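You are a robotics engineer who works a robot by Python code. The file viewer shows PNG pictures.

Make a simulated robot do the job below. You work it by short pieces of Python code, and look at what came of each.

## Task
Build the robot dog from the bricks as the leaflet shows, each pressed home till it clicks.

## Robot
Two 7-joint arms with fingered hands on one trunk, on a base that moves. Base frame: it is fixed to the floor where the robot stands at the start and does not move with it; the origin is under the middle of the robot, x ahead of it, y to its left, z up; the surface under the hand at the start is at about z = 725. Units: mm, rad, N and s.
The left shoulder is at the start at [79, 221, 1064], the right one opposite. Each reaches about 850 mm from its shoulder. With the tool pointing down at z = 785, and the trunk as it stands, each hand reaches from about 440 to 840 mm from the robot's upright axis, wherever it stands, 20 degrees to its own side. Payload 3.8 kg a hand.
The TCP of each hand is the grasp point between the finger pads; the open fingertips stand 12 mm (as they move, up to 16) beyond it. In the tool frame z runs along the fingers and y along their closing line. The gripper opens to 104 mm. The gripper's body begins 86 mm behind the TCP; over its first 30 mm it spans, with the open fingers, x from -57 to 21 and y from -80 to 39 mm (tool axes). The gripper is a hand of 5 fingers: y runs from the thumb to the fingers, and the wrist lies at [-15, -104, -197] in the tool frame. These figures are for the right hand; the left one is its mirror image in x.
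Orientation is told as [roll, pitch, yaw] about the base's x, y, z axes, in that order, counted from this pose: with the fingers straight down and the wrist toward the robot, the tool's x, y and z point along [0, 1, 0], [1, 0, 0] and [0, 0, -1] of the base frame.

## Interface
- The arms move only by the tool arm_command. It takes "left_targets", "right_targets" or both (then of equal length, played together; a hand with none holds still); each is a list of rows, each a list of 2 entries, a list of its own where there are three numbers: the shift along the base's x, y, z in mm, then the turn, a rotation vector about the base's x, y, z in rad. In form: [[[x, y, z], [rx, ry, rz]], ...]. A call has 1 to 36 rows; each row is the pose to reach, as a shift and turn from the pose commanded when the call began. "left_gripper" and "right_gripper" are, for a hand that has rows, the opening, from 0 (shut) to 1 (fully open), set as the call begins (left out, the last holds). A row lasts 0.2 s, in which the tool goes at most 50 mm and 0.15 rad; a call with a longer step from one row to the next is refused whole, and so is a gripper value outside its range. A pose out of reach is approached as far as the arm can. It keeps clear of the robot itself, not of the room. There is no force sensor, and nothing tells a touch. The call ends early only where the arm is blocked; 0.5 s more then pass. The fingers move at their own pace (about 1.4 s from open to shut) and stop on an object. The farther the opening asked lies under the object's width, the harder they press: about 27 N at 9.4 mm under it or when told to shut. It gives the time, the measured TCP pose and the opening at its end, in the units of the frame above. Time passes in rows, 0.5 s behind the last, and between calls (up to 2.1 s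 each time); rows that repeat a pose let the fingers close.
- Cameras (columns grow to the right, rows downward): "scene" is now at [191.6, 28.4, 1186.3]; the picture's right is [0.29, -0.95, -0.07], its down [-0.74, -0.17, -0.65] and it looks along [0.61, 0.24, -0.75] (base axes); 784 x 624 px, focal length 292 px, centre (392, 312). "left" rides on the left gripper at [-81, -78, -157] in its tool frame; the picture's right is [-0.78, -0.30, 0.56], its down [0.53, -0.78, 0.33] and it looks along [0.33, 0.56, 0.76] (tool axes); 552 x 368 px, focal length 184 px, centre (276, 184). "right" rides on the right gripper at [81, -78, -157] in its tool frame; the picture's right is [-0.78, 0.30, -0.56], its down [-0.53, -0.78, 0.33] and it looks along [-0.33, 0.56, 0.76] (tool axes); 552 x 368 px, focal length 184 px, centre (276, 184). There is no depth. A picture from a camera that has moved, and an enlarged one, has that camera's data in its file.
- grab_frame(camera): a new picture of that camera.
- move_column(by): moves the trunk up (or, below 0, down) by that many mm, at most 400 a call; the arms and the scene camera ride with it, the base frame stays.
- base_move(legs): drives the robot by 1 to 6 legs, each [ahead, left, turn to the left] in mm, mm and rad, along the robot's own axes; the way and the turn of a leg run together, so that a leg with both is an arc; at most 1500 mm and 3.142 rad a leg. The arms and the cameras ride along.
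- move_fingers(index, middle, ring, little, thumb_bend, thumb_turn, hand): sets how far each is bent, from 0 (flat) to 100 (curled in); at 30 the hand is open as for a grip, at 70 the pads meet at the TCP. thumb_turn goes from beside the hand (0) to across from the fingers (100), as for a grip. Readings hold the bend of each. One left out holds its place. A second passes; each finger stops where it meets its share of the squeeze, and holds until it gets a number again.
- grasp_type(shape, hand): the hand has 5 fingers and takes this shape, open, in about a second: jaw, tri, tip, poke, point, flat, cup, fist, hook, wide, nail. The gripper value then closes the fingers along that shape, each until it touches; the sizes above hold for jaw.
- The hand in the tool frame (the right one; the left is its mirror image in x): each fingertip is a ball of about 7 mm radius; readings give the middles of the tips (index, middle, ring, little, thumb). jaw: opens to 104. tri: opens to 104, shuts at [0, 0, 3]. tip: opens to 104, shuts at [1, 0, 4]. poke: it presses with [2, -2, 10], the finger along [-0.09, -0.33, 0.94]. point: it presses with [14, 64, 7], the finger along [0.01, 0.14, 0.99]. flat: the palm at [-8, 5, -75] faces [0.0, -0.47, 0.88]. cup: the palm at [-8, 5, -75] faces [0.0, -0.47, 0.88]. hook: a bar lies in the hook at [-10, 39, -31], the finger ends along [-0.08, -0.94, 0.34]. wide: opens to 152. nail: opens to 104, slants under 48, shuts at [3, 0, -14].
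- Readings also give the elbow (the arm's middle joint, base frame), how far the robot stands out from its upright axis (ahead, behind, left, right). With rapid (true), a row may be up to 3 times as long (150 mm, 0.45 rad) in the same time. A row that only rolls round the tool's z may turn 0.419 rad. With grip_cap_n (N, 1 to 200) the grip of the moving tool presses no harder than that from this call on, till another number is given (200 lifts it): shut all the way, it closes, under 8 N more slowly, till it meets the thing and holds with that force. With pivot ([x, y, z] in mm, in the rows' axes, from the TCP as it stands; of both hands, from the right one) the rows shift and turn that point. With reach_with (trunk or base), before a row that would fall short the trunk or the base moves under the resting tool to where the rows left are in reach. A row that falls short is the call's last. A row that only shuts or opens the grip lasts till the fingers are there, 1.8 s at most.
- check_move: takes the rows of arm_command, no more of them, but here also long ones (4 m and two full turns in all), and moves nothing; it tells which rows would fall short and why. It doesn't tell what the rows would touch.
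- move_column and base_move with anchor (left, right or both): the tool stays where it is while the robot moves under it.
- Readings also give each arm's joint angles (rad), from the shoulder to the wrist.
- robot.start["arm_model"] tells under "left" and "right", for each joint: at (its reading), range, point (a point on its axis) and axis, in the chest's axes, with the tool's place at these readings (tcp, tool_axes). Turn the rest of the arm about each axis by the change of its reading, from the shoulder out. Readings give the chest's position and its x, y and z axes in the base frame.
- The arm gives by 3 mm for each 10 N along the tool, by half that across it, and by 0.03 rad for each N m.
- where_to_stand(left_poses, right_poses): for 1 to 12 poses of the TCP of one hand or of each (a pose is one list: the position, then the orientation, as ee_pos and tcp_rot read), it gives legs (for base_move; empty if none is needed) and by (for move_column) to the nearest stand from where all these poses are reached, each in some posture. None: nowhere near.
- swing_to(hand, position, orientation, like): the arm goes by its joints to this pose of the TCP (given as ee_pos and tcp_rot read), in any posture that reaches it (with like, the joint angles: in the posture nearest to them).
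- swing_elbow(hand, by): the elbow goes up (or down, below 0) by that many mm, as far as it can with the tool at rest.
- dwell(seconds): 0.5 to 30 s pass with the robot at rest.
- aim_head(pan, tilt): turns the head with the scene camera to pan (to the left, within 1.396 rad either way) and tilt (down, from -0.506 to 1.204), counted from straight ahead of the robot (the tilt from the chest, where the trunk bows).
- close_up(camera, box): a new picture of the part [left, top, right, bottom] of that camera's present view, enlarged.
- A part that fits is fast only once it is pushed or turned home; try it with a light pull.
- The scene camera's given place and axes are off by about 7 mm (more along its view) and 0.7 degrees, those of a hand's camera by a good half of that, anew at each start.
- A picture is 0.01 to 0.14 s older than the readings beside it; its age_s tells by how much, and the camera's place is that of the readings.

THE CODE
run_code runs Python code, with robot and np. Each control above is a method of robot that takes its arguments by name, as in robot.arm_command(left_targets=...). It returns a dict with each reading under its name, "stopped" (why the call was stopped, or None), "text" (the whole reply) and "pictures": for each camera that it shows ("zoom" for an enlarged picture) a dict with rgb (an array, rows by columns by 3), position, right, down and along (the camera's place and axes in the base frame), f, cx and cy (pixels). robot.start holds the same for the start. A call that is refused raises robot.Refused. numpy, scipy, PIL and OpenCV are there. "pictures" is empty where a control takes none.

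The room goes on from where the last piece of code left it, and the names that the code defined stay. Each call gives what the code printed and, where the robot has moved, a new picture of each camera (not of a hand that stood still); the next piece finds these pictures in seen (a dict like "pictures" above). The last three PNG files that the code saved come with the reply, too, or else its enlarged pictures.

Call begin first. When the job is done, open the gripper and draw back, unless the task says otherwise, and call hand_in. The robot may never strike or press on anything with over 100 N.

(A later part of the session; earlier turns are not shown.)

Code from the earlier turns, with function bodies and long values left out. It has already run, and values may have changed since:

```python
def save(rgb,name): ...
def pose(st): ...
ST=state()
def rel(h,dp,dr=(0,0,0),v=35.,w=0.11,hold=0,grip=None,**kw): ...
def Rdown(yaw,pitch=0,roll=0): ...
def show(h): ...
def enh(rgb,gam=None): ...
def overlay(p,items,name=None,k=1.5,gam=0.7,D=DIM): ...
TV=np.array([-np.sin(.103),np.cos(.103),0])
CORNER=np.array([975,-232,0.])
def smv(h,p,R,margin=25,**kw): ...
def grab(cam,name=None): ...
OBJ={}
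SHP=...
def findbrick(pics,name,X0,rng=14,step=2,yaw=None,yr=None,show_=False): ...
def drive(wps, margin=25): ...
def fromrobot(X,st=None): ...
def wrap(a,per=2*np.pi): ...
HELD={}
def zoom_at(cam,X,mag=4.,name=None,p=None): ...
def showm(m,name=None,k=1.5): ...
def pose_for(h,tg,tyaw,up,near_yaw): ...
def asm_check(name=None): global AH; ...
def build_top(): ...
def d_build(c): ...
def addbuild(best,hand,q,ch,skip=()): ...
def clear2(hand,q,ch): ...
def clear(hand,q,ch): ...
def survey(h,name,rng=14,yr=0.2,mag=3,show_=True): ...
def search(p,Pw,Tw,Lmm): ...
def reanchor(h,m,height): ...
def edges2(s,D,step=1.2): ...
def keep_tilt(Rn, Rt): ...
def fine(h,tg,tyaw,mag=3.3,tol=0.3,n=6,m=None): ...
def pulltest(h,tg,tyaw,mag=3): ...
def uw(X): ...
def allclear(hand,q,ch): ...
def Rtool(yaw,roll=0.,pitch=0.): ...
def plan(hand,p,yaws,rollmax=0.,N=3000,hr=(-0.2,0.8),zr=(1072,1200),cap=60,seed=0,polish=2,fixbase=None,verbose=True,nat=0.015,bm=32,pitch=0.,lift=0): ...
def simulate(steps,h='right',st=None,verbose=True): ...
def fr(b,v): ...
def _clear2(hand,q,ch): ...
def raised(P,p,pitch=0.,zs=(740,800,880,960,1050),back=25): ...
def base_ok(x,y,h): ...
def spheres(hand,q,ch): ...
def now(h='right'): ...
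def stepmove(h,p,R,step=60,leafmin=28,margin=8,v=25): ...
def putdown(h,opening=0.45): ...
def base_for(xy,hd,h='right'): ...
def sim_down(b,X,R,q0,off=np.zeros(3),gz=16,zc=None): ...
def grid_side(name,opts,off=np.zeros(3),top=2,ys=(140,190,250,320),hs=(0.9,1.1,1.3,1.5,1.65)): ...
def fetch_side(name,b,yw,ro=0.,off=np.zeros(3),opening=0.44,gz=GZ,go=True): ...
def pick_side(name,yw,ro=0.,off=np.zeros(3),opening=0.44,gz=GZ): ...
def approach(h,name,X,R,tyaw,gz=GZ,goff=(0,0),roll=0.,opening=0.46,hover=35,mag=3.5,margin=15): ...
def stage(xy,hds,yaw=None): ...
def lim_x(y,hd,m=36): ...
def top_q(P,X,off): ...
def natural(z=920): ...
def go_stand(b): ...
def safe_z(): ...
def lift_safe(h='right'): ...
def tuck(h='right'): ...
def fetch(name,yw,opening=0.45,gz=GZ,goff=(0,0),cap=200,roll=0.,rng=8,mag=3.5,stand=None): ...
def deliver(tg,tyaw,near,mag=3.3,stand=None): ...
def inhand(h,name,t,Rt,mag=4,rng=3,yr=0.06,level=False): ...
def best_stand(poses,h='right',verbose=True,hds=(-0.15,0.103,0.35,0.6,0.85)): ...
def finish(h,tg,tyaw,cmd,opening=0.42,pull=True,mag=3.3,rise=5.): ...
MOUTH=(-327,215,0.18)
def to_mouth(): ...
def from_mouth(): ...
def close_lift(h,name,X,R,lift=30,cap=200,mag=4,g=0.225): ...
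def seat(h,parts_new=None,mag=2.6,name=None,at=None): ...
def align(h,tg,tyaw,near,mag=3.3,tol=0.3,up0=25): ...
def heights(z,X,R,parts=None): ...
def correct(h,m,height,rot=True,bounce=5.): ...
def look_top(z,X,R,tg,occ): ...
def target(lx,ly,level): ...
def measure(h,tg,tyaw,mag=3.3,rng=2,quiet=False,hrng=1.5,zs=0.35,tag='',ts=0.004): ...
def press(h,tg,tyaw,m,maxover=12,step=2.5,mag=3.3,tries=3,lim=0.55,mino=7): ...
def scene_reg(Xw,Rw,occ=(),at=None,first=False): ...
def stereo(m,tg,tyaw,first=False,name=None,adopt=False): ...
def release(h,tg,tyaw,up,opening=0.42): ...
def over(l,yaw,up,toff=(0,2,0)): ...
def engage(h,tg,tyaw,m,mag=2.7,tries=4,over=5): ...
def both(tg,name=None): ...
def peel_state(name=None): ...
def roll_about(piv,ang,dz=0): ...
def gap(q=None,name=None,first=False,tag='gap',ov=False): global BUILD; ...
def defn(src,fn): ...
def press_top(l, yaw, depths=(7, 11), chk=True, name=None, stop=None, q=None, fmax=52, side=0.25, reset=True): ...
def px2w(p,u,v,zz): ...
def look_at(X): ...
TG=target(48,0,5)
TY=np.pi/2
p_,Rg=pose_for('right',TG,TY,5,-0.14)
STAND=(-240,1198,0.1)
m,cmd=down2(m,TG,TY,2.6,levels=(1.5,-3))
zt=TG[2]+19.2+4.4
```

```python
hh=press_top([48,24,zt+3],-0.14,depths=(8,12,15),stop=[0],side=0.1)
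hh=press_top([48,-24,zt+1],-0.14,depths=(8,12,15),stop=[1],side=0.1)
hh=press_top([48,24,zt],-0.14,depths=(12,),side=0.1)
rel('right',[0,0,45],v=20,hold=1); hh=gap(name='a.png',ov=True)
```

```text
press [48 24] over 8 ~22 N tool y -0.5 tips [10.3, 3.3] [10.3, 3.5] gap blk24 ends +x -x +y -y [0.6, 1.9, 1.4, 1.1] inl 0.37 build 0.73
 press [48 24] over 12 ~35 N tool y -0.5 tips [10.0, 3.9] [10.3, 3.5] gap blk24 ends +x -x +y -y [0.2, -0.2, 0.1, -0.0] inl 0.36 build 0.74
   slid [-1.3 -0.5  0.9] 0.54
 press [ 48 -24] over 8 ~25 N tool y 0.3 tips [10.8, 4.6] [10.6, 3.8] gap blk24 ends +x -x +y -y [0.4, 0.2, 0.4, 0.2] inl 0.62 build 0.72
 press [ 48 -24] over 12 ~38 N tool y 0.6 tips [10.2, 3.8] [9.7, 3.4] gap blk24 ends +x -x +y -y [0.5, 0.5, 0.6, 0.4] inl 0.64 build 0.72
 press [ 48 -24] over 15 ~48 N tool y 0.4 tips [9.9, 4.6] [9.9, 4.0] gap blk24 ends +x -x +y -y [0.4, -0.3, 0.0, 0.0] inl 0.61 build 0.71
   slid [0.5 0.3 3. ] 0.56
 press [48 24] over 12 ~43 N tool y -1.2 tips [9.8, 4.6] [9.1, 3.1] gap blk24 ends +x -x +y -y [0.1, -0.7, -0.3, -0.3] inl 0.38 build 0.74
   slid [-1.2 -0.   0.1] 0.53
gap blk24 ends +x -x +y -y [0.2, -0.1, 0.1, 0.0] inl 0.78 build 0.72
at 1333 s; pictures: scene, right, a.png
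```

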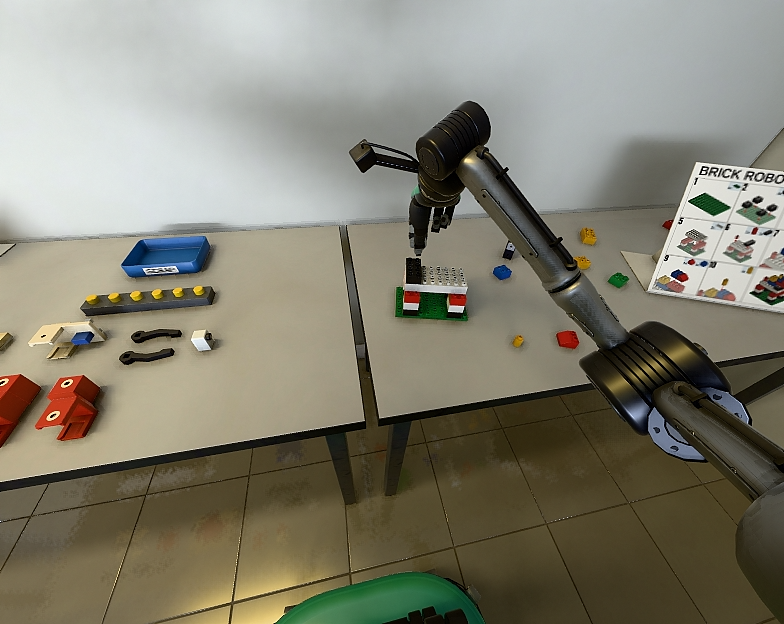

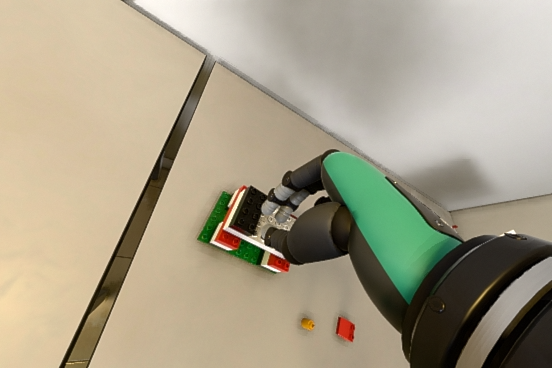

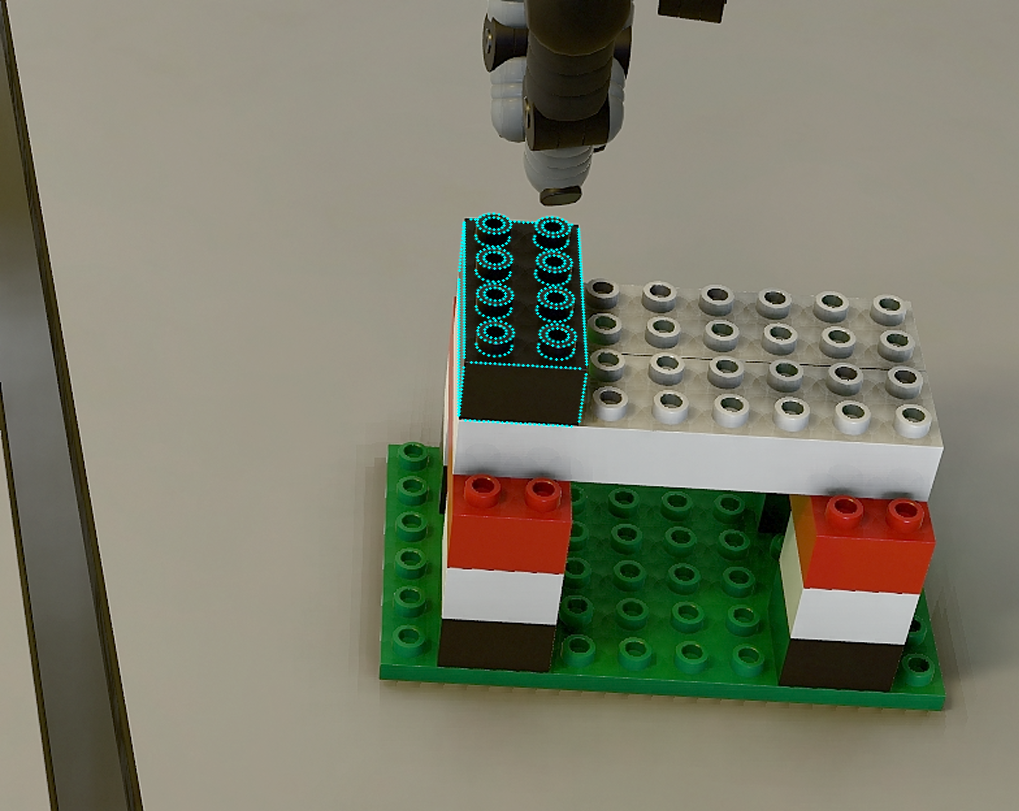

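```python
rel('right',[0,0,0],grip=0.28)
to_mouth()
X=OBJ['rr'][0]
for b_,yw in (((11,120,0.5),-0.3),((11,140,0.45),-0.3),((15,150,0.35),-0.3),((20,160,0.25),-0.3)):
    print('--',b_,yw,base_ok(*b_))
    simulate([('a',fromrobot([520,-420,830]),Rdown(-0.1)),('b',(-200,200,0.18)),('a',[480,-130,830],Rdown(-0.1)),('b',(5,200,0.18)),('a',[720,-130,830],Rdown(-0.2)),('b',(b_[0],b_[1],0.18)),('b',b_),('a',X+[0,0,70],Rdown(yw)),('a',X+[0,0,16],Rdown(yw))])
```

```text
base [-330.1   798.9     0.18] {'rbuild': (64, 'fing'), 'base': (80, ''), 'rtable': (134, 'fing'), 'laisle': (253, 'elbow')}
right [235.5, 510.7, 835.0] [0.001, 0.005, -0.064] w 29.4 q [0.337, 0.728, 0.23, 2.112, 0.599, -1.62, 0.391] elb [-130.0, 408.5, 855.3]
base [-327.9   225.9     0.19] {'rtable': (68, 'fing'), 'rleaf': (92, 'fing'), 'rside': (96, 'elbow'), 'base': (218, '')}
-- (11, 120, 0.5) -0.3 31.895716745577904
a [261.12 -90.1  830.  ] q [ 0.37  0.74  0.23  2.    0.59 -1.57  0.36] e 0.000 {'table': (62, 'fing'), 'side': (103, 'elbow'), 'leaf': (161, 'fing')}
b [-200.    200.      0.18] q [ 0.37  0.74  0.23  2.    0.59 -1.57  0.36] e 0.000 {'table': (62, 'fing'), 'side': (63, 'elbow'), 'leaf': (128, 'cam')}
a [ 480. -130.  830.] q [ 0.74  0.73 -0.01  1.59  0.56 -1.45  0.26] e 0.000 {'table': (62, 'fing'), 'side': (64, 'elbow'), 'leaf': (69, 'cam')}
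b [  5.   200.     0.18] q [ 0.74  0.73 -0.01  1.59  0.56 -1.45  0.26] e 0.000 {'leaf': (44, 'cam'), 'side': (54, 'elbow'), 'table': (62, 'fing')}
a [ 720. -130.  830.] q [ 0.89  0.68 -0.1   1.43  0.46 -1.43  0.33] e 0.000 {'side': (62, 'elbow'), 'table': (62, 'fing'), 'base': (75, '')}
b [ 11.   120.     0.18] q [ 0.89  0.68 -0.1   1.43  0.46 -1.43  0.33] e 0.000 {'side': (-15, 'palm'), 'base': (42, ''), 'table': (62, 'fing')}
b [ 11.  120.    0.5] q [ 0.89  0.68 -0.1   1.43  0.46 -1.43  0.33] e 0.000 {'side': (-15, 'palm'), 'base': (32, ''), 'table': (62, 'fing')}
a [ 846. -171.  794.] q [ 0.92  0.82  0.03  1.01  0.38 -1.23  0.37] e 0.000 {'side': (10, 'palm'), 'table': (26, 'fing'), 'base': (32, '')}
a [ 846. -171.  740.] q [ 0.87  0.78  0.03  0.93  0.37 -1.1   0.38] e 0.000 {'table': (-18, 'fing'), 'side': (10, 'palm'), 'base': (32, '')}
-- (11, 140, 0.45) -0.3 35.508543615285326
a [261.12 -90.1  830.  ] q [ 0.37  0.74  0.23  2.    0.59 -1.57  0.36] e 0.000 {'table': (62, 'fing'), 'side': (103, 'elbow'), 'leaf': (161, 'fing')}
b [-200.    200.      0.18] q [ 0.37  0.74  0.23  2.    0.59 -1.57  0.36] e 0.000 {'table': (62, 'fing'), 'side': (63, 'elbow'), 'leaf': (128, 'cam')}
a [ 480. -130.  830.] q [ 0.74  0.73 -0.01  1.59  0.56 -1.45  0.26] e 0.000 {'table': (62, 'fing'), 'side': (64, 'elbow'), 'leaf': (69, 'cam')}
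b [  5.   200.     0.18] q [ 0.74  0.73 -0.01  1.59  0.56 -1.45  0.26] e 0.000 {'leaf': (44, 'cam'), 'side': (54, 'elbow'), 'table': (62, 'fing')}
a [ 720. -130.  830.] q [ 0.89  0.68 -0.1   1.43  0.46 -1.43  0.33] e 0.000 {'side': (62, 'elbow'), 'table': (62, 'fing'), 'base': (75, '')}
b [ 11.   140.     0.18] q [ 0.89  0.68 -0.1   1.43  0.46 -1.43  0.33] e 0.000 {'side': (5, 'palm'), 'base': (54, ''), 'table': (62, 'fing')}
b [ 11.   140.     0.45] q [ 0.89  0.68 -0.1   1.43  0.46 -1.43  0.33] e 0.000 {'side': (5, 'palm'), 'base': (36, ''), 'table': (62, 'fing')}
a [ 846. -171.  794.] q [ 1.02  0.78 -0.02  0.92  0.37 -1.2   0.32] e 0.000 {'side': (10, 'palm'), 'table': (26, 'fing'), 'base': (36, '')}
a [ 846. -171.  740.] q [ 0.97  0.75 -0.03  0.83  0.36 -1.07  0.32] e 0.000 {'table': (-18, 'fing'), 'side': (10, 'palm'), 'base': (36, '')}
-- (15, 150, 0.35) -0.3 43.54285863561538
a [261.12 -90.1  830.  ] q [ 0.37  0.74  0.23  2.    0.59 -1.57  0.36] e 0.000 {'table': (62, 'fing'), 'side': (103, 'elbow'), 'leaf': (161, 'fing')}
b [-200.    200.      0.18] q [ 0.37  0.74  0.23  2.    0.59 -1.57  0.36] e 0.000 {'table': (62, 'fing'), 'side': (63, 'elbow'), 'leaf': (128, 'cam')}
a [ 480. -130.  830.] q [ 0.74  0.73 -0.01  1.59  0.56 -1.45  0.26] e 0.000 {'table': (62, 'fing'), 'side': (64, 'elbow'), 'leaf': (69, 'cam')}
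b [  5.   200.     0.18] q [ 0.74  0.73 -0.01  1.59  0.56 -1.45  0.26] e 0.000 {'leaf': (44, 'cam'), 'side': (54, 'elbow'), 'table': (62, 'fing')}
a [ 720. -130.  830.] q [ 0.89  0.68 -0.1   1.43  0.46 -1.43  0.33] e 0.000 {'side': (62, 'elbow'), 'table': (62, 'fing'), 'base': (75, '')}
b [ 15.   150.     0.18] q [ 0.89  0.68 -0.1   1.43  0.46 -1.43  0.33] e 0.000 {'side': (15, 'palm'), 'base': (56, ''), 'table': (62, 'fing')}
b [ 15.   150.     0.35] q [ 0.89  0.68 -0.1   1.43  0.46 -1.43  0.33] e 0.000 {'side': (15, 'palm'), 'base': (44, ''), 'table': (62, 'fing')}
a [ 846. -171.  794.] q [ 1.17  0.67 -0.13  0.8   0.33 -1.16  0.29] e 0.000 {'side': (10, 'palm'), 'table': (26, 'fing'), 'base': (44, '')}
a [ 846. -171.  740.] q [ 1.13  0.64 -0.14  0.7   0.32 -1.02  0.29] e 0.000 {'table': (-18, 'fing'), 'side': (10, 'palm'), 'base': (44, '')}
-- (20, 160, 0.25) -0.3 52.74210346752773
a [261.12 -90.1  830.  ] q [ 0.37  0.74  0.23  2.    0.59 -1.57  0.36] e 0.000 {'table': (62, 'fing'), 'side': (103, 'elbow'), 'leaf': (161, 'fing')}
b [-200.    200.      0.18] q [ 0.37  0.74  0.23  2.    0.59 -1.57  0.36] e 0.000 {'table': (62, 'fing'), 'side': (63, 'elbow'), 'leaf': (128, 'cam')}
a [ 480. -130.  830.] q [ 0.74  0.73 -0.01  1.59  0.56 -1.45  0.26] e 0.000 {'table': (62, 'fing'), 'side': (64, 'elbow'), 'leaf': (69, 'cam')}
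b [  5.   200.     0.18] q [ 0.74  0.73 -0.01  1.59  0.56 -1.45  0.26] e 0.000 {'leaf': (44, 'cam'), 'side': (54, 'elbow'), 'table': (62, 'fing')}
a [ 720. -130.  830.] q [ 0.89  0.68 -0.1   1.43  0.46 -1.43  0.33] e 0.000 {'side': (62, 'elbow'), 'table': (62, 'fing'), 'base': (75, '')}
b [ 20.   160.     0.18] q [ 0.89  0.68 -0.1   1.43  0.46 -1.43  0.33] e 0.000 {'side': (24, 'palm'), 'base': (58, ''), 'table': (62, 'fing')}
b [ 20.   160.     0.25] q [ 0.89  0.68 -0.1   1.43  0.46 -1.43  0.33] e 0.000 {'side': (24, 'palm'), 'base': (53, ''), 'table': (62, 'fing')}
a [ 846. -171.  794.] q [ 1.31  0.55 -0.22  0.65  0.3  -1.1   0.27] e 0.000 {'side': (10, 'palm'), 'table': (26, 'fing'), 'base': (53, '')}
a [ 846. -171.  740.] q [ 1.3   0.51 -0.23  0.5   0.29 -0.94  0.26] e 0.000 {'table': (-18, 'fing'), 'side': (10, 'palm'), 'base': (53, '')}
at 1347 s; pictures: scene, right, left
```

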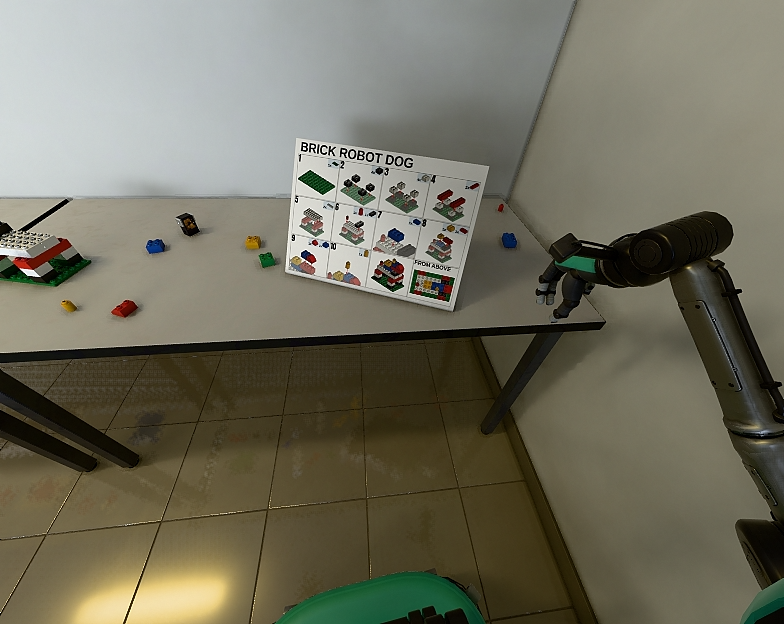

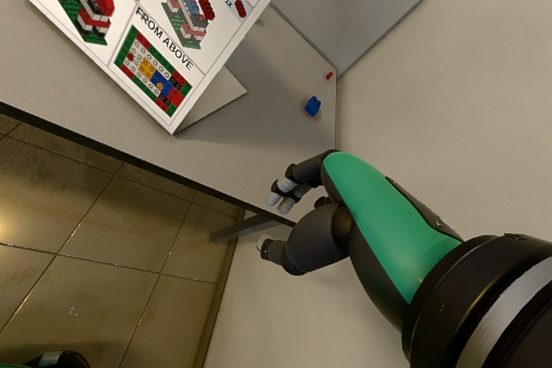

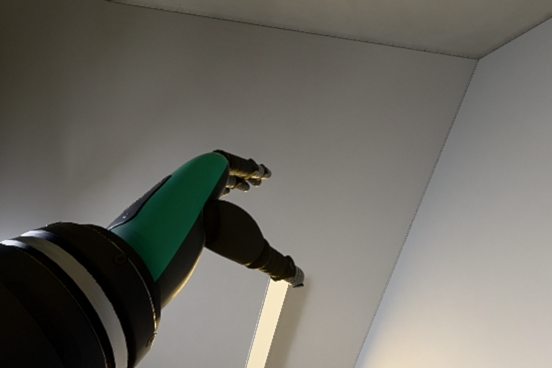

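```python
pre=[('a',fromrobot([520,-420,830]),Rdown(-0.1)),('b',(-200,200,0.18)),('a',[480,-130,830],Rdown(-0.1)),('b',(5,200,0.18))]
for yw,ro in ((-0.1,-0.17),(-0.25,-0.2)):
    print('--',yw,ro)
    simulate(pre+[('a',[720,-100,830],Rdown(-0.1)),('b',(10,175,0.28)),('a',[740,-100,830],Rdown(-0.1)),('b',(11,145,0.42)),('a',[780,-120,810],Rtool(yw,ro)),('a',X+[0,0,60],Rtool(yw,ro)),('a',X+[0,0,16],Rtool(yw,ro))])
```

```text
-- -0.1 -0.17
a [261.12 -90.1  830.  ] q [ 0.37  0.74  0.23  2.    0.59 -1.57  0.36] e 0.000 {'table': (62, 'fing'), 'side': (103, 'elbow'), 'leaf': (161, 'fing')}
b [-200.    200.      0.18] q [ 0.37  0.74  0.23  2.    0.59 -1.57  0.36] e 0.000 {'table': (62, 'fing'), 'side': (63, 'elbow'), 'leaf': (128, 'cam')}
a [ 480. -130.  830.] q [ 0.74  0.73 -0.01  1.59  0.56 -1.45  0.26] e 0.000 {'table': (62, 'fing'), 'side': (64, 'elbow'), 'leaf': (69, 'cam')}
b [  5.   200.     0.18] q [ 0.74  0.73 -0.01  1.59  0.56 -1.45  0.26] e 0.000 {'leaf': (44, 'cam'), 'side': (54, 'elbow'), 'table': (62, 'fing')}
a [ 720. -100.  830.] q [ 0.89  0.65 -0.13  1.45  0.49 -1.43  0.27] e 0.000 {'table': (62, 'fing'), 'side': (64, 'elbow'), 'base': (75, '')}
b [ 10.   175.     0.28] q [ 0.89  0.65 -0.13  1.45  0.49 -1.43  0.27] e 0.000 {'side': (50, 'elbow'), 'base': (56, ''), 'table': (62, 'fing')}
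a [ 740. -100.  830.] q [ 0.82  0.72 -0.05  1.49  0.5  -1.44  0.32] e 0.000 {'base': (56, ''), 'side': (60, 'elbow'), 'table': (62, 'fing')}
b [ 11.   145.     0.42] q [ 0.82  0.72 -0.05  1.49  0.5  -1.44  0.32] e 0.000 {'side': (30, 'elbow'), 'base': (39, ''), 'table': (62, 'fing')}
a [ 780. -120.  810.] q [ 0.77  0.81 -0.04  1.41  0.39 -1.4   0.32] e 0.000 {'base': (39, ''), 'table': (42, 'fing'), 'side': (50, 'elbow')}
a [ 846. -171.  784.] q [ 1.07  0.76 -0.14  0.87  0.37 -1.14  0.1 ] e 0.000 {'table': (16, 'fing'), 'side': (23, 'palm'), 'base': (39, '')}
a [ 846. -171.  740.] q [ 1.05  0.73 -0.15  0.78  0.36 -1.03  0.11] e 0.000 {'table': (-18, 'fing'), 'side': (23, 'palm'), 'base': (39, '')}
-- -0.25 -0.2
a [261.12 -90.1  830.  ] q [ 0.37  0.74  0.23  2.    0.59 -1.57  0.36] e 0.000 {'table': (62, 'fing'), 'side': (103, 'elbow'), 'leaf': (161, 'fing')}
b [-200.    200.      0.18] q [ 0.37  0.74  0.23  2.    0.59 -1.57  0.36] e 0.000 {'table': (62, 'fing'), 'side': (63, 'elbow'), 'leaf': (128, 'cam')}
a [ 480. -130.  830.] q [ 0.74  0.73 -0.01  1.59  0.56 -1.45  0.26] e 0.000 {'table': (62, 'fing'), 'side': (64, 'elbow'), 'leaf': (69, 'cam')}
b [  5.   200.     0.18] q [ 0.74  0.73 -0.01  1.59  0.56 -1.45  0.26] e 0.000 {'leaf': (44, 'cam'), 'side': (54, 'elbow'), 'table': (62, 'fing')}
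a [ 720. -100.  830.] q [ 0.89  0.65 -0.13  1.45  0.49 -1.43  0.27] e 0.000 {'table': (62, 'fing'), 'side': (64, 'elbow'), 'base': (75, '')}
b [ 10.   175.     0.28] q [ 0.89  0.65 -0.13  1.45  0.49 -1.43  0.27] e 0.000 {'side': (50, 'elbow'), 'base': (56, ''), 'table': (62, 'fing')}
a [ 740. -100.  830.] q [ 0.82  0.72 -0.05  1.49  0.5  -1.44  0.32] e 0.000 {'base': (56, ''), 'side': (60, 'elbow'), 'table': (62, 'fing')}
b [ 11.   145.     0.42] q [ 0.82  0.72 -0.05  1.49  0.5  -1.44  0.32] e 0.000 {'side': (30, 'elbow'), 'base': (39, ''), 'table': (62, 'fing')}
a [ 780. -120.  810.] q [ 0.82  0.79 -0.1   1.38  0.27 -1.48  0.46] e 0.000 {'base': (39, ''), 'table': (42, 'fing'), 'side': (61, 'elbow')}
a [ 846. -171.  784.] q [ 1.12  0.73 -0.19  0.83  0.24 -1.19  0.28] e 0.000 {'table': (16, 'fing'), 'side': (22, 'palm'), 'base': (39, '')}
a [ 846. -171.  740.] q [ 1.09  0.7  -0.2   0.75  0.22 -1.08  0.3 ] e 0.000 {'table': (-18, 'fing'), 'side': (21, 'palm'), 'base': (39, '')}
at 1347 s; pictures: none, as the robot has not moved
```

```python
smv('right',fromrobot([520,-420,830]),Rdown(-0.1)); drive([(-200,200,0.18)]); smv('right',[480,-130,830],Rdown(-0.1)); drive([(5,200,0.18)])
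smv('right',[720,-100,830],Rdown(-0.1)); drive([(10,175,0.28)]); smv('right',[740,-100,830],Rdown(-0.1)); drive([(11,148,0.42)],margin=22)
smv('right',[790,-125,800],Rtool(-0.1,-0.17)); show('right'); print(now())
name='rr'; z=zoom_at('right',OBJ[name][0]+[0,0,10],3); X,Rb,info=findbrick([z],name,OBJ[name][0],rng=16,yaw=0,yr=0); print(X,info); OBJ[name]=(X,0.)
overlay(z,[([SHP[name]],X,Rb)],'b.png',k=1.6,gam=0.6)
```

```text
base [-199.7   196.3     0.19] {'rtable': (61, 'fing'), 'rside': (63, 'elbow'), 'rleaf': (129, 'cam'), 'base': (188, '')}
base [  6.5  200.4    0.19] {'rleaf': (42, 'cam'), 'rside': (56, 'elbow'), 'rtable': (62, 'fing'), 'base': (74, '')}
base [ 10.2  176.3    0.28] {'rside': (51, 'elbow'), 'base': (56, ''), 'rtable': (63, 'fing'), 'rleaf': (126, 'fore')}
base [ 10.6  147.5    0.42] {'rside': (33, 'elbow'), 'base': (38, ''), 'rtable': (64, 'fing'), 'rback': (119, 'fing')}
right [788.9, -127.0, 800.1] [-0.17, 0.006, -0.102] w 29.4 q [0.803, 0.792, -0.047, 1.323, 0.377, -1.358, 0.281] elb [377.9, -159.0, 907.7]
{'side': (59, 'elbow'), 'back': (110, 'fing'), 'leaf': (146, 'elbow')}
[ 844.7  -170.48  724.  ] {'n': 157, 'inl': 0.3, 'rms': 0.14}
at 1361 s; pictures: scene, right, left, b.png
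```

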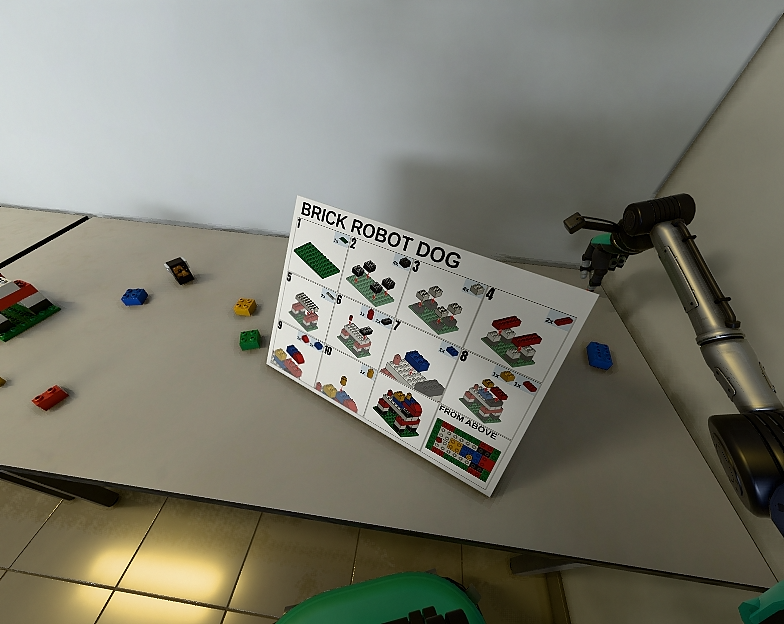

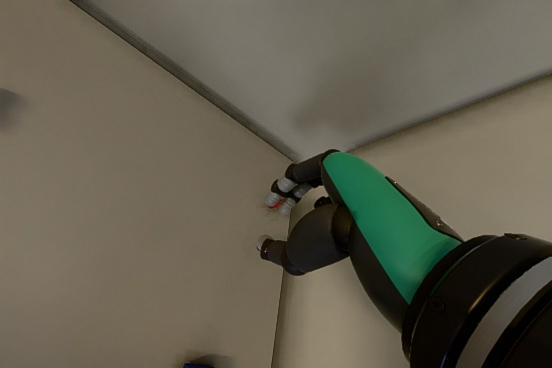

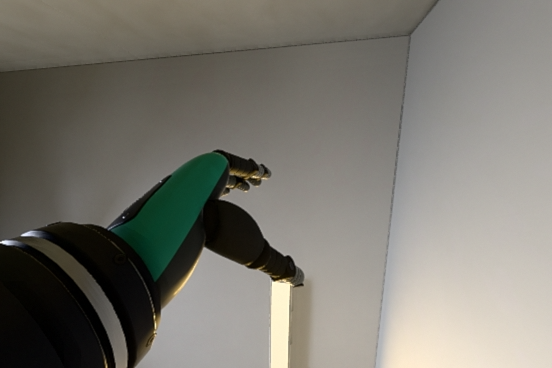

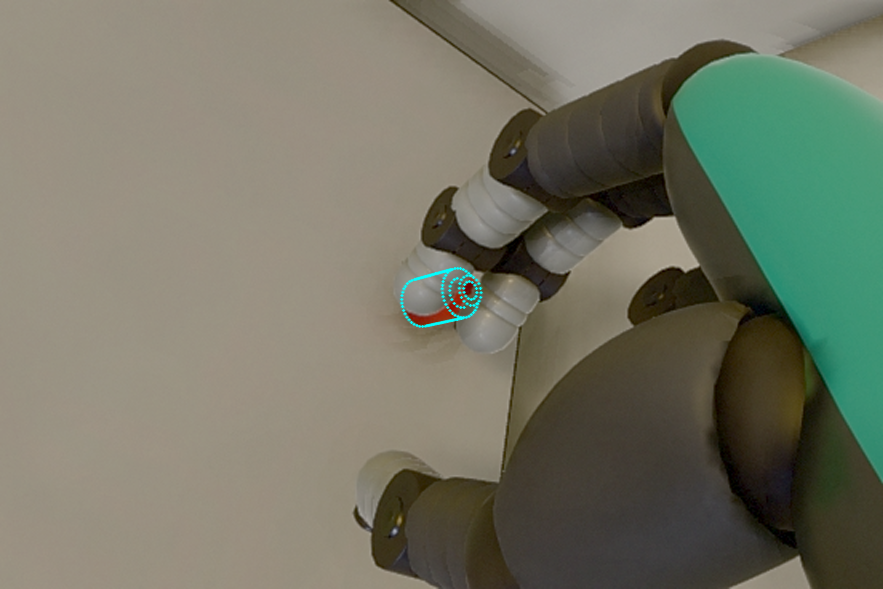

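```python
p=grab('right')
for uv in ((271,366),(282,280),(293,161),(70,1)): print(px2w(p,*uv,724))
smv('right',[820,-135,795],Rtool(-0.1,-0.17))
z=zoom_at('right',OBJ[name][0]+[0,0,10],4); X,Rb,info=findbrick([z],name,OBJ[name][0],rng=10,yaw=0,yr=0); print(X,info); OBJ[name]=(X,0.)
overlay(z,[([SHP[name]],X,Rb)],'b.png',k=1.6,gam=0.6); print(now(),(X-CORNER)@TV)
```

```text
[ 654.1  -235.64  724.  ]
[ 748.01 -226.42  724.  ]
[ 949.02 -195.38  724.  ]
[916.8  119.69 724.  ]
[ 843.21 -169.92  724.  ] {'n': 159, 'inl': 0.6, 'rms': 0.13}
{'side': (63, 'palm'), 'back': (80, 'fing'), 'leaf': (121, 'elbow')} 75.298982765793
at 1361 s; pictures: scene, right, b.png
```

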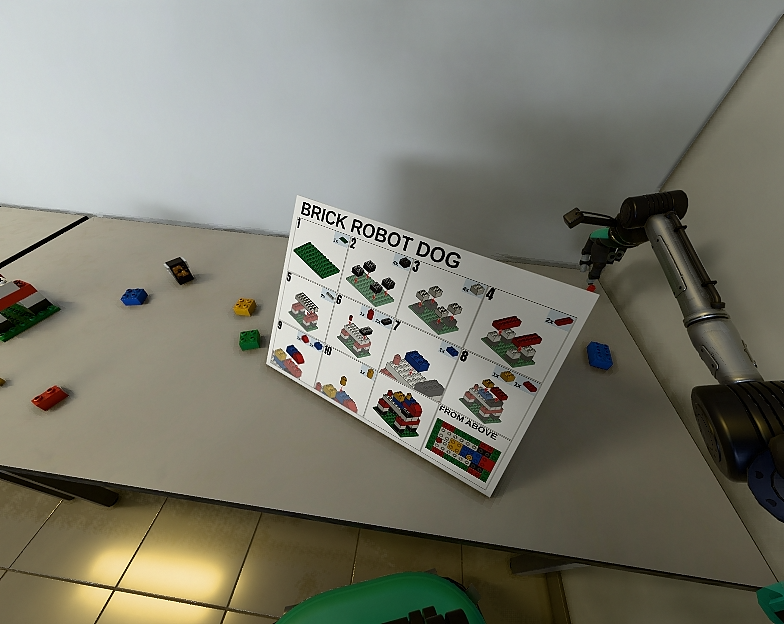

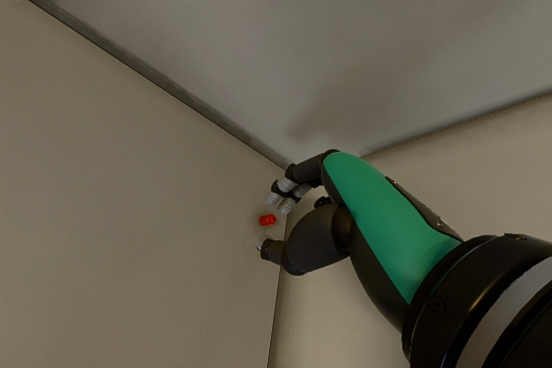

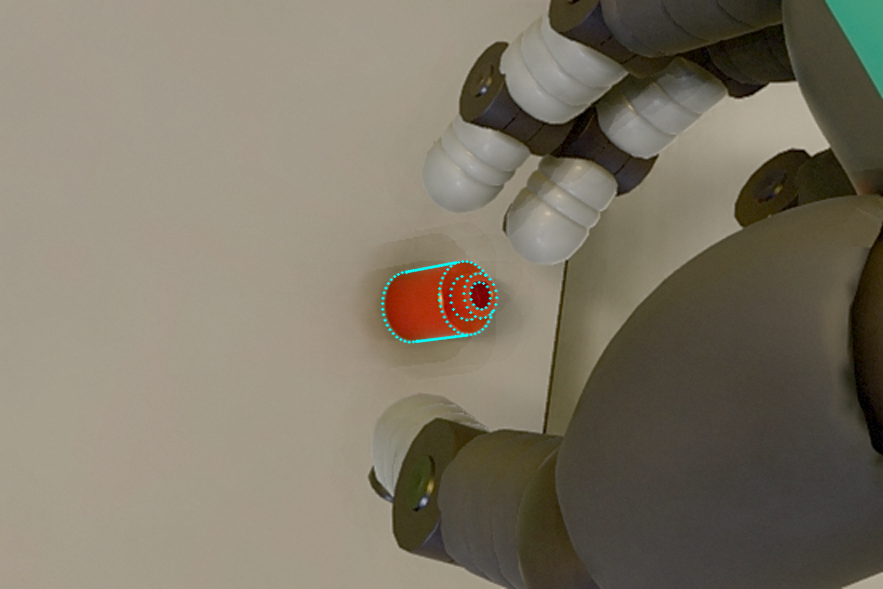

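```python
X,Rb=approach('right','rr',X,Rb,-0.1,gz=15.5,roll=-0.17,opening=0.28,mag=4.5,margin=15)
print(now(),ST['right_fingertips']); z=zoom_at('right',X+[0,0,10],4.5); save(enh(z['rgb'],0.7),'b.png')
close_lift('right','rr',X,Rb,lift=25,cap=10,mag=5,g=0.0)
```

```text
approach [ 843.76 -169.04  723.96] 0.0 {'n': 157, 'inl': 0.74, 'rms': 0.15} [-0.15  1.43  0.22] [ 0.   -0.01 -0.01]
{'side': (24, 'palm'), 'back': (60, 'fing'), 'leaf': (101, 'elbow')} [[9.0, 21.7, 3.9], [-9.1, 22.0, 4.0], [-25.4, -7.3, -55.1], [-37.0, -7.5, -62.3], [0.6, -22.7, 3.2]]
 in hand [ 1.69 -0.24 15.66] tilt/yaw world [ 0. -0.  1.] {'n': 123, 'inl': 0.66, 'rms': 0.13} w 7.4
 in hand [ 1.36  0.05 15.72] tilt/yaw world [ 2. -1.  2.] {'n': 126, 'inl': 0.63, 'rms': 0.13} w 6.3
[8.5, 8.3, 4.5] [-8.7, 10.3, 3.9] [0.4, -12.8, 3.1]
at 1369 s; pictures: scene, right, b.png, a.png
```

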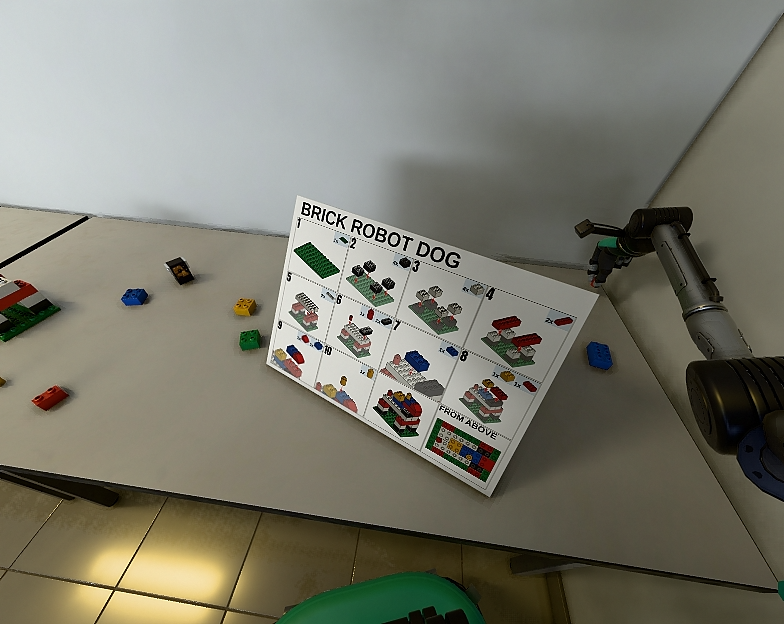

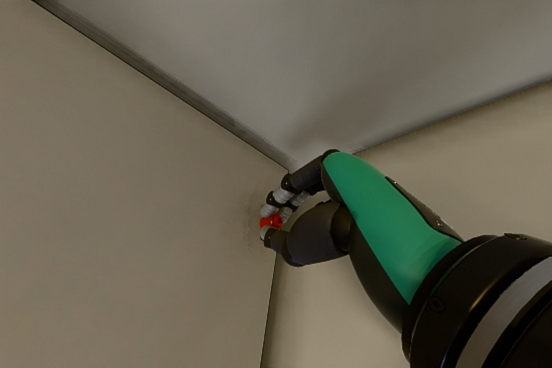

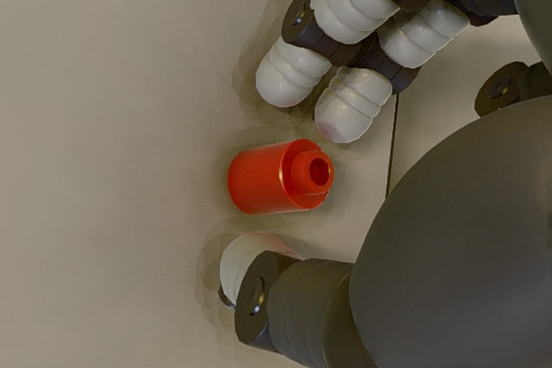

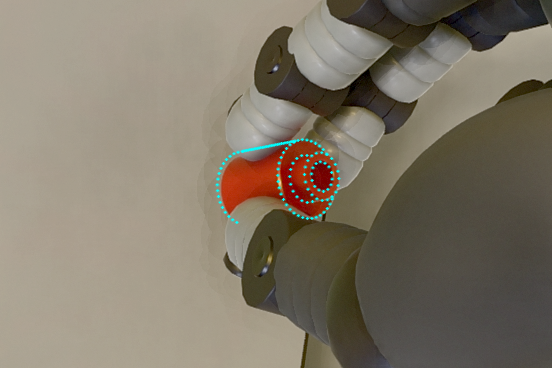

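```python
smv('right',[800,-125,800],Rtool(-0.1,-0.17),v=20,margin=15)
smv('right',[740,-30,830],Rdown(0.04))
x,y,h=pose(ST); drive([(10,176,h),(10,176,0.28)],margin=22)
smv('right',[720,-40,830],Rdown(-0.0)); drive([(5,200,0.28),(5,200,0.18)])
smv('right',[685,-130,830],Rdown(-0.1)); drive([(-200,200,0.18)])
smv('right',fromrobot([520,-420,830]),Rdown(-0.1)); drive([MOUTH]); show('right')
nm,t,Rt=HELD['right']; z,X,R,t,Rt=inhand('right',nm,t,Rt,5); overlay(z,[([SHP[nm]],X,R)],'a.png',k=1,gam=0.6)
```

```text
base [ 10.7  175.4    0.27] {'base': (37, ''), 'rside': (50, 'elbow'), 'rtable': (59, 'elbow'), 'rleaf': (94, 'fore')}
base [  3.1  196.5    0.18] {'base': (57, ''), 'rtable': (59, 'elbow'), 'rside': (74, 'elbow'), 'rleaf': (81, 'fore')}
base [-197.6   205.2     0.17] {'rleaf': (40, 'cam'), 'rside': (57, 'elbow'), 'rtable': (61, 'fing'), 'base': (78, '')}
base [-327.6   212.5     0.17] {'rside': (63, 'elbow'), 'rtable': (63, 'fing'), 'rleaf': (131, 'cam'), 'base': (196, '')}
right [253.2, -111.2, 831.4] [-0.003, -0.002, -0.102] w 6.6 q [0.358, 0.768, 0.239, 2.004, 0.618, -1.555, 0.36] elb [-125.5, -188.9, 864.2]
 in hand [ 1.36  0.07 15.72] tilt/yaw world [161. -16.   0.] {'n': 127, 'inl': 0.58, 'rms': 0.14} w 6.6
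at 1384 s; pictures: scene, right, left, a.png
```

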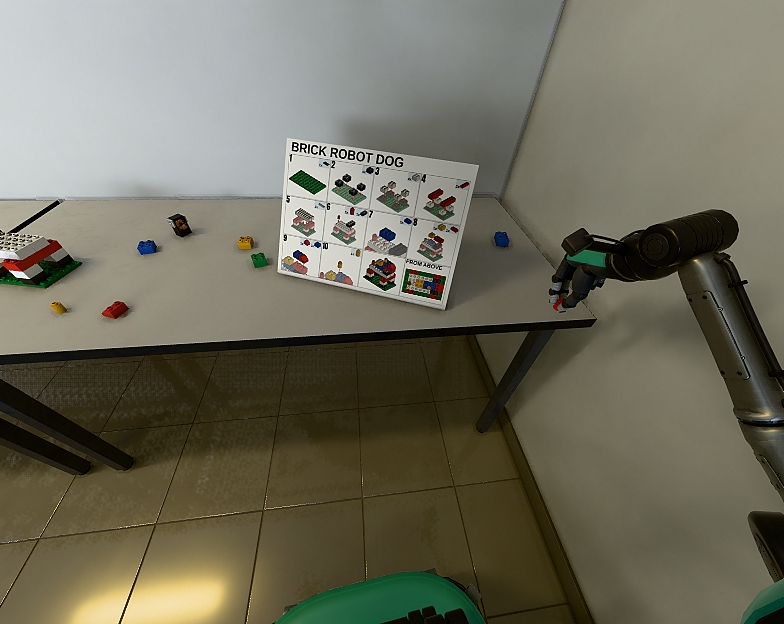

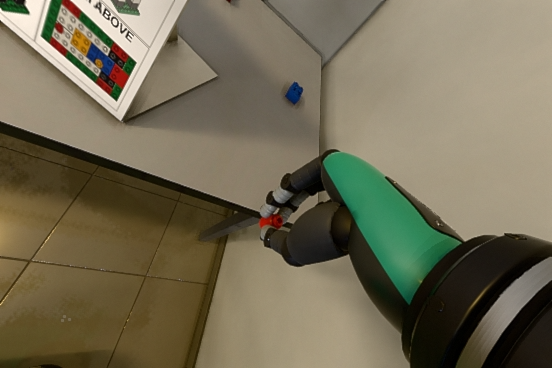

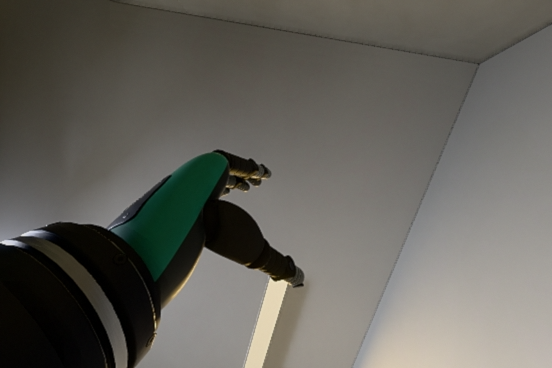

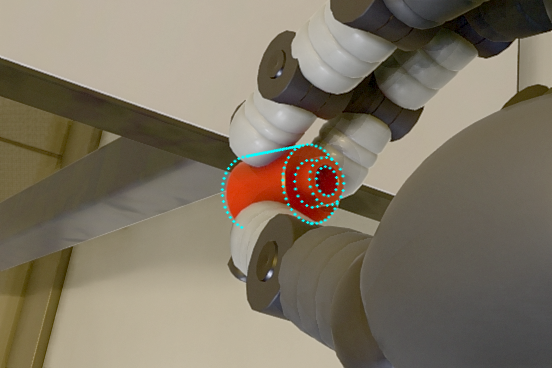

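```python
from_mouth()
TG=target(-56,-8,5); TY=0.; ZOFF=0
m=bring(TG,TY,1.43,mag=3.2,stand=(-225,1100,0.3)); m=fine3(m,TG,TY,mag=3.2); show('right')
```

```text
base [-352.9   761.7     0.18] {'rtable': (67, 'fing'), 'rside': (88, 'elbow'), 'rleaf': (97, 'fing'), 'base': (217, '')}
mv err [1.68 0.64 3.4 ] [ 0. -0. -0.] []
base [-219.  1098.     0.3] {'rbuild': (41, 'fing'), 'base': (63, ''), 'rtable': (117, 'elbow'), 'laisle': (240, 'elbow')}
build [ 433.85 1043.52  722.8 ] 1.443 {'n': 4464, 'inl': 0.46, 'rms': 0.15}
 m2 [-1.94  0.02 27.68] mrad [-8. 25.  0.] inl 0.45 0.7 0.73 hand [ 1.5  0.5 16.1]
 m2 [ 0.17 -0.41 11.96] mrad [-19.  42.   0.] inl 0.47 0.7 0.72 hand [ 1.3  0.1 16.3]
 m2 [-0.41 -1.29  5.79] mrad [-7. -3.  0.] inl 0.46 0.66 0.72 hand [ 0.4  0.2 16.5]
 m2 [0.   0.64 6.25] mrad [-15. -11.   0.] inl 0.48 0.67 0.72 hand [ 0.4  0.2 16.5]
 m2 [0.13 0.22 5.89] mrad [-15. -17.   0.] inl 0.45 0.68 0.72 hand [ 0.8  0.3 16.1]
right [433.1, 987.0, 829.7] [-0.146, -0.04, 1.423] w 7.6 q [0.876, 0.859, -0.318, 1.543, 1.415, -1.4, -0.923] elb [117.5, 750.8, 920.2]
at 1406 s; pictures: scene, right, left, a.png, b.png
```

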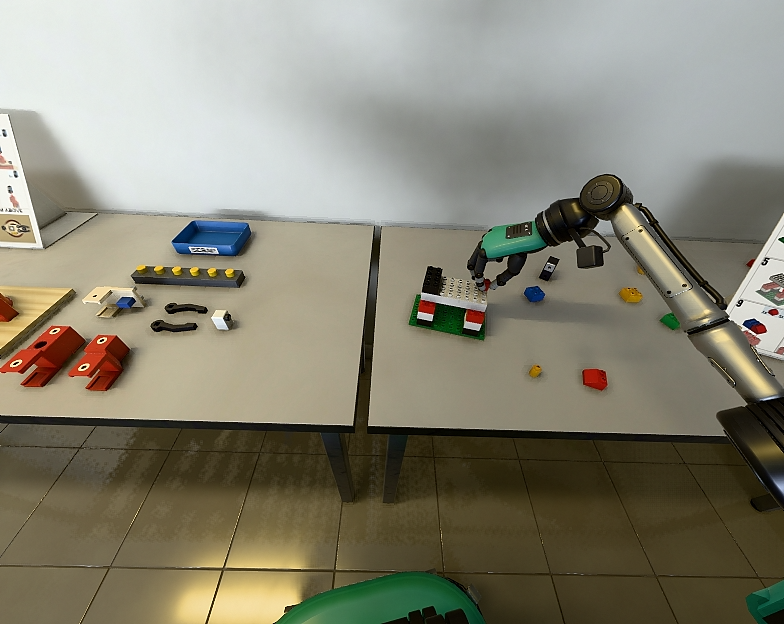

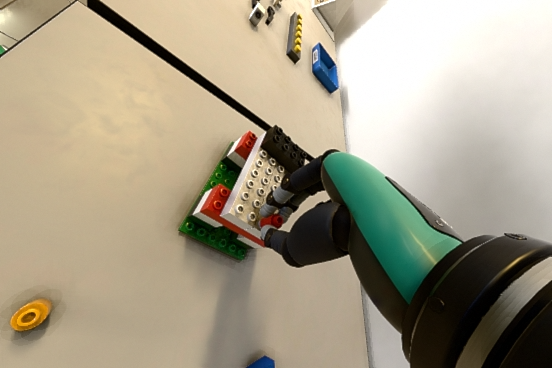

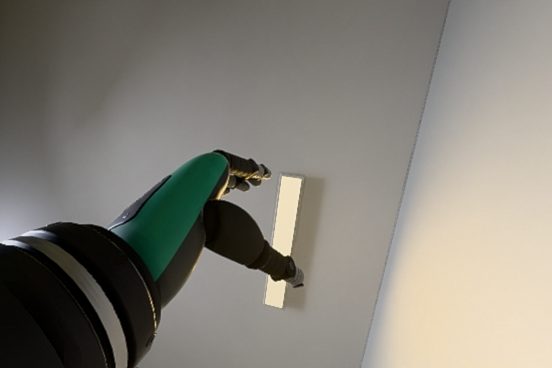

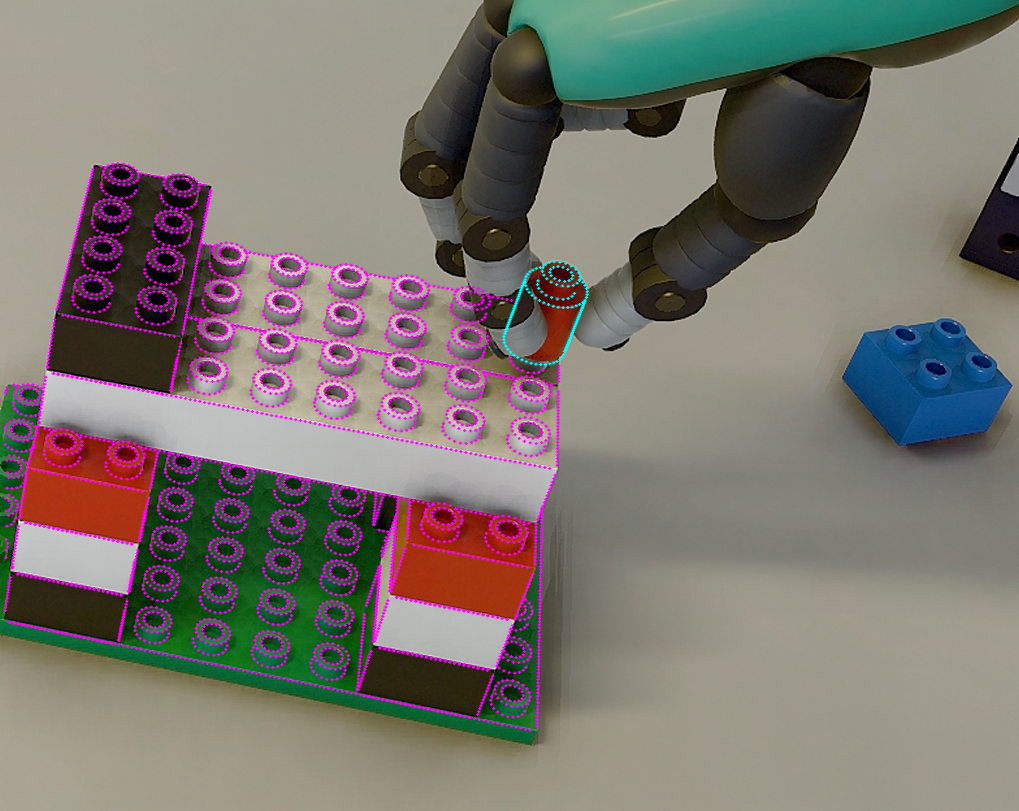

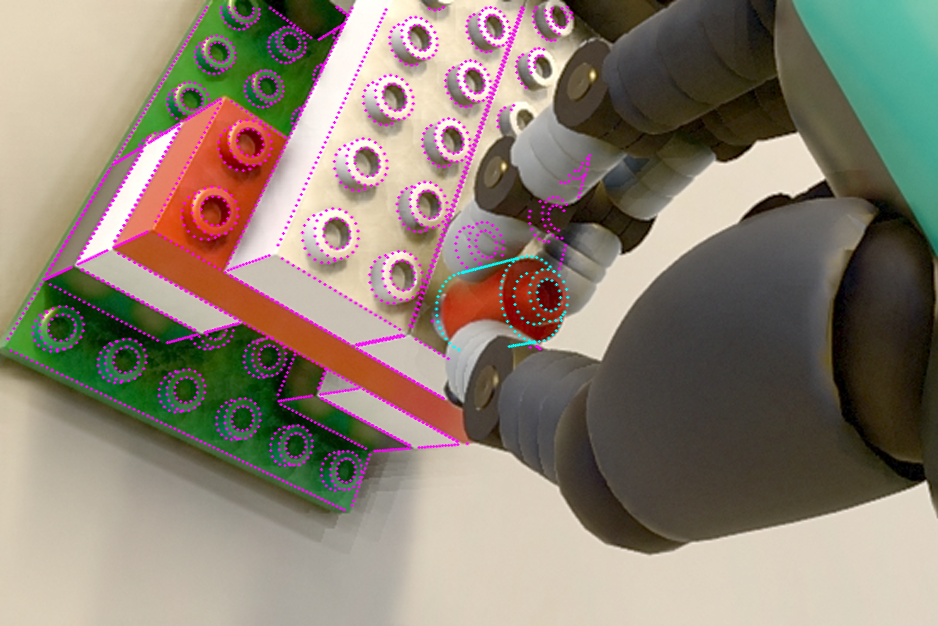

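```python
m,cmd=down2(m,TG,TY,3.2,levels=(3,1,-1.5),name='a.png')
```

```text
cmd 3 m2 [ 0.07 -0.59  4.26] mrad [-13.  -6.   0.] inl 0.48 0.68 0.72 hand [ 0.1  0.1 16.2]
cmd 1 m2 [ 0.03 -0.85  4.19] mrad [-3. -0.  0.] inl 0.5 0.68 0.71 hand [ 0.  -0.1 15.7]
cmd -1.5 m2 [ 0.14 -0.61  4.25] mrad [-6. -2.  0.] inl 0.51 0.69 0.71 hand [-0.2  0.  15.5]
at 1408 s; pictures: scene, a.png
```

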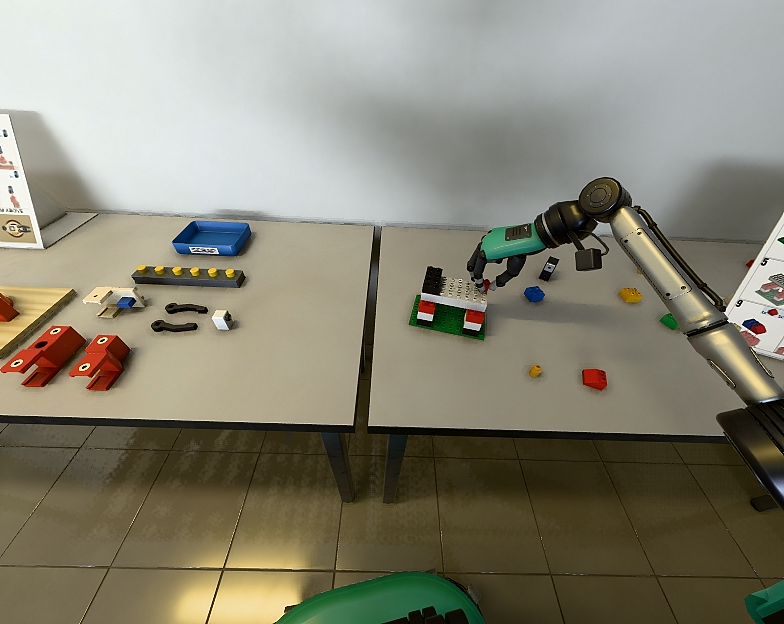

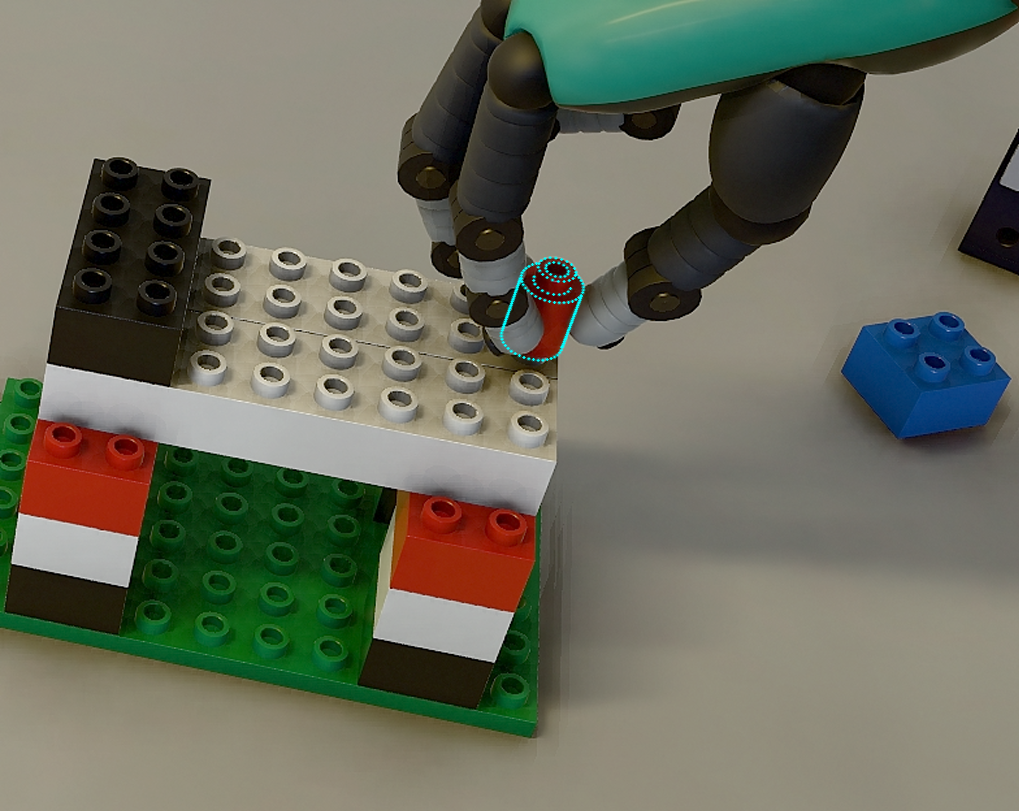

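```python
Rb_=m['R']
rel('right',[0,0,4.5],v=2.5,hold=1); cmd=3.0; m=measure2(TG,TY,3.2)
for k in range(3):
    if m['e'][2]<3.7: break
    d=-m['e'].copy(); d[2]=0; d=d*1.15
    rel('right',Rb_@d,hold=2); m=measure2(TG,TY,3.2,name='a.png')
```

```text
m2 [0.13 0.51 2.85] mrad [-2.  4.  0.] inl 0.49 0.67 0.71 hand [ 0.2  0.  16.2]
at 1409 s; pictures: scene, 2780_zoom.png, 2782_zoom.png
```

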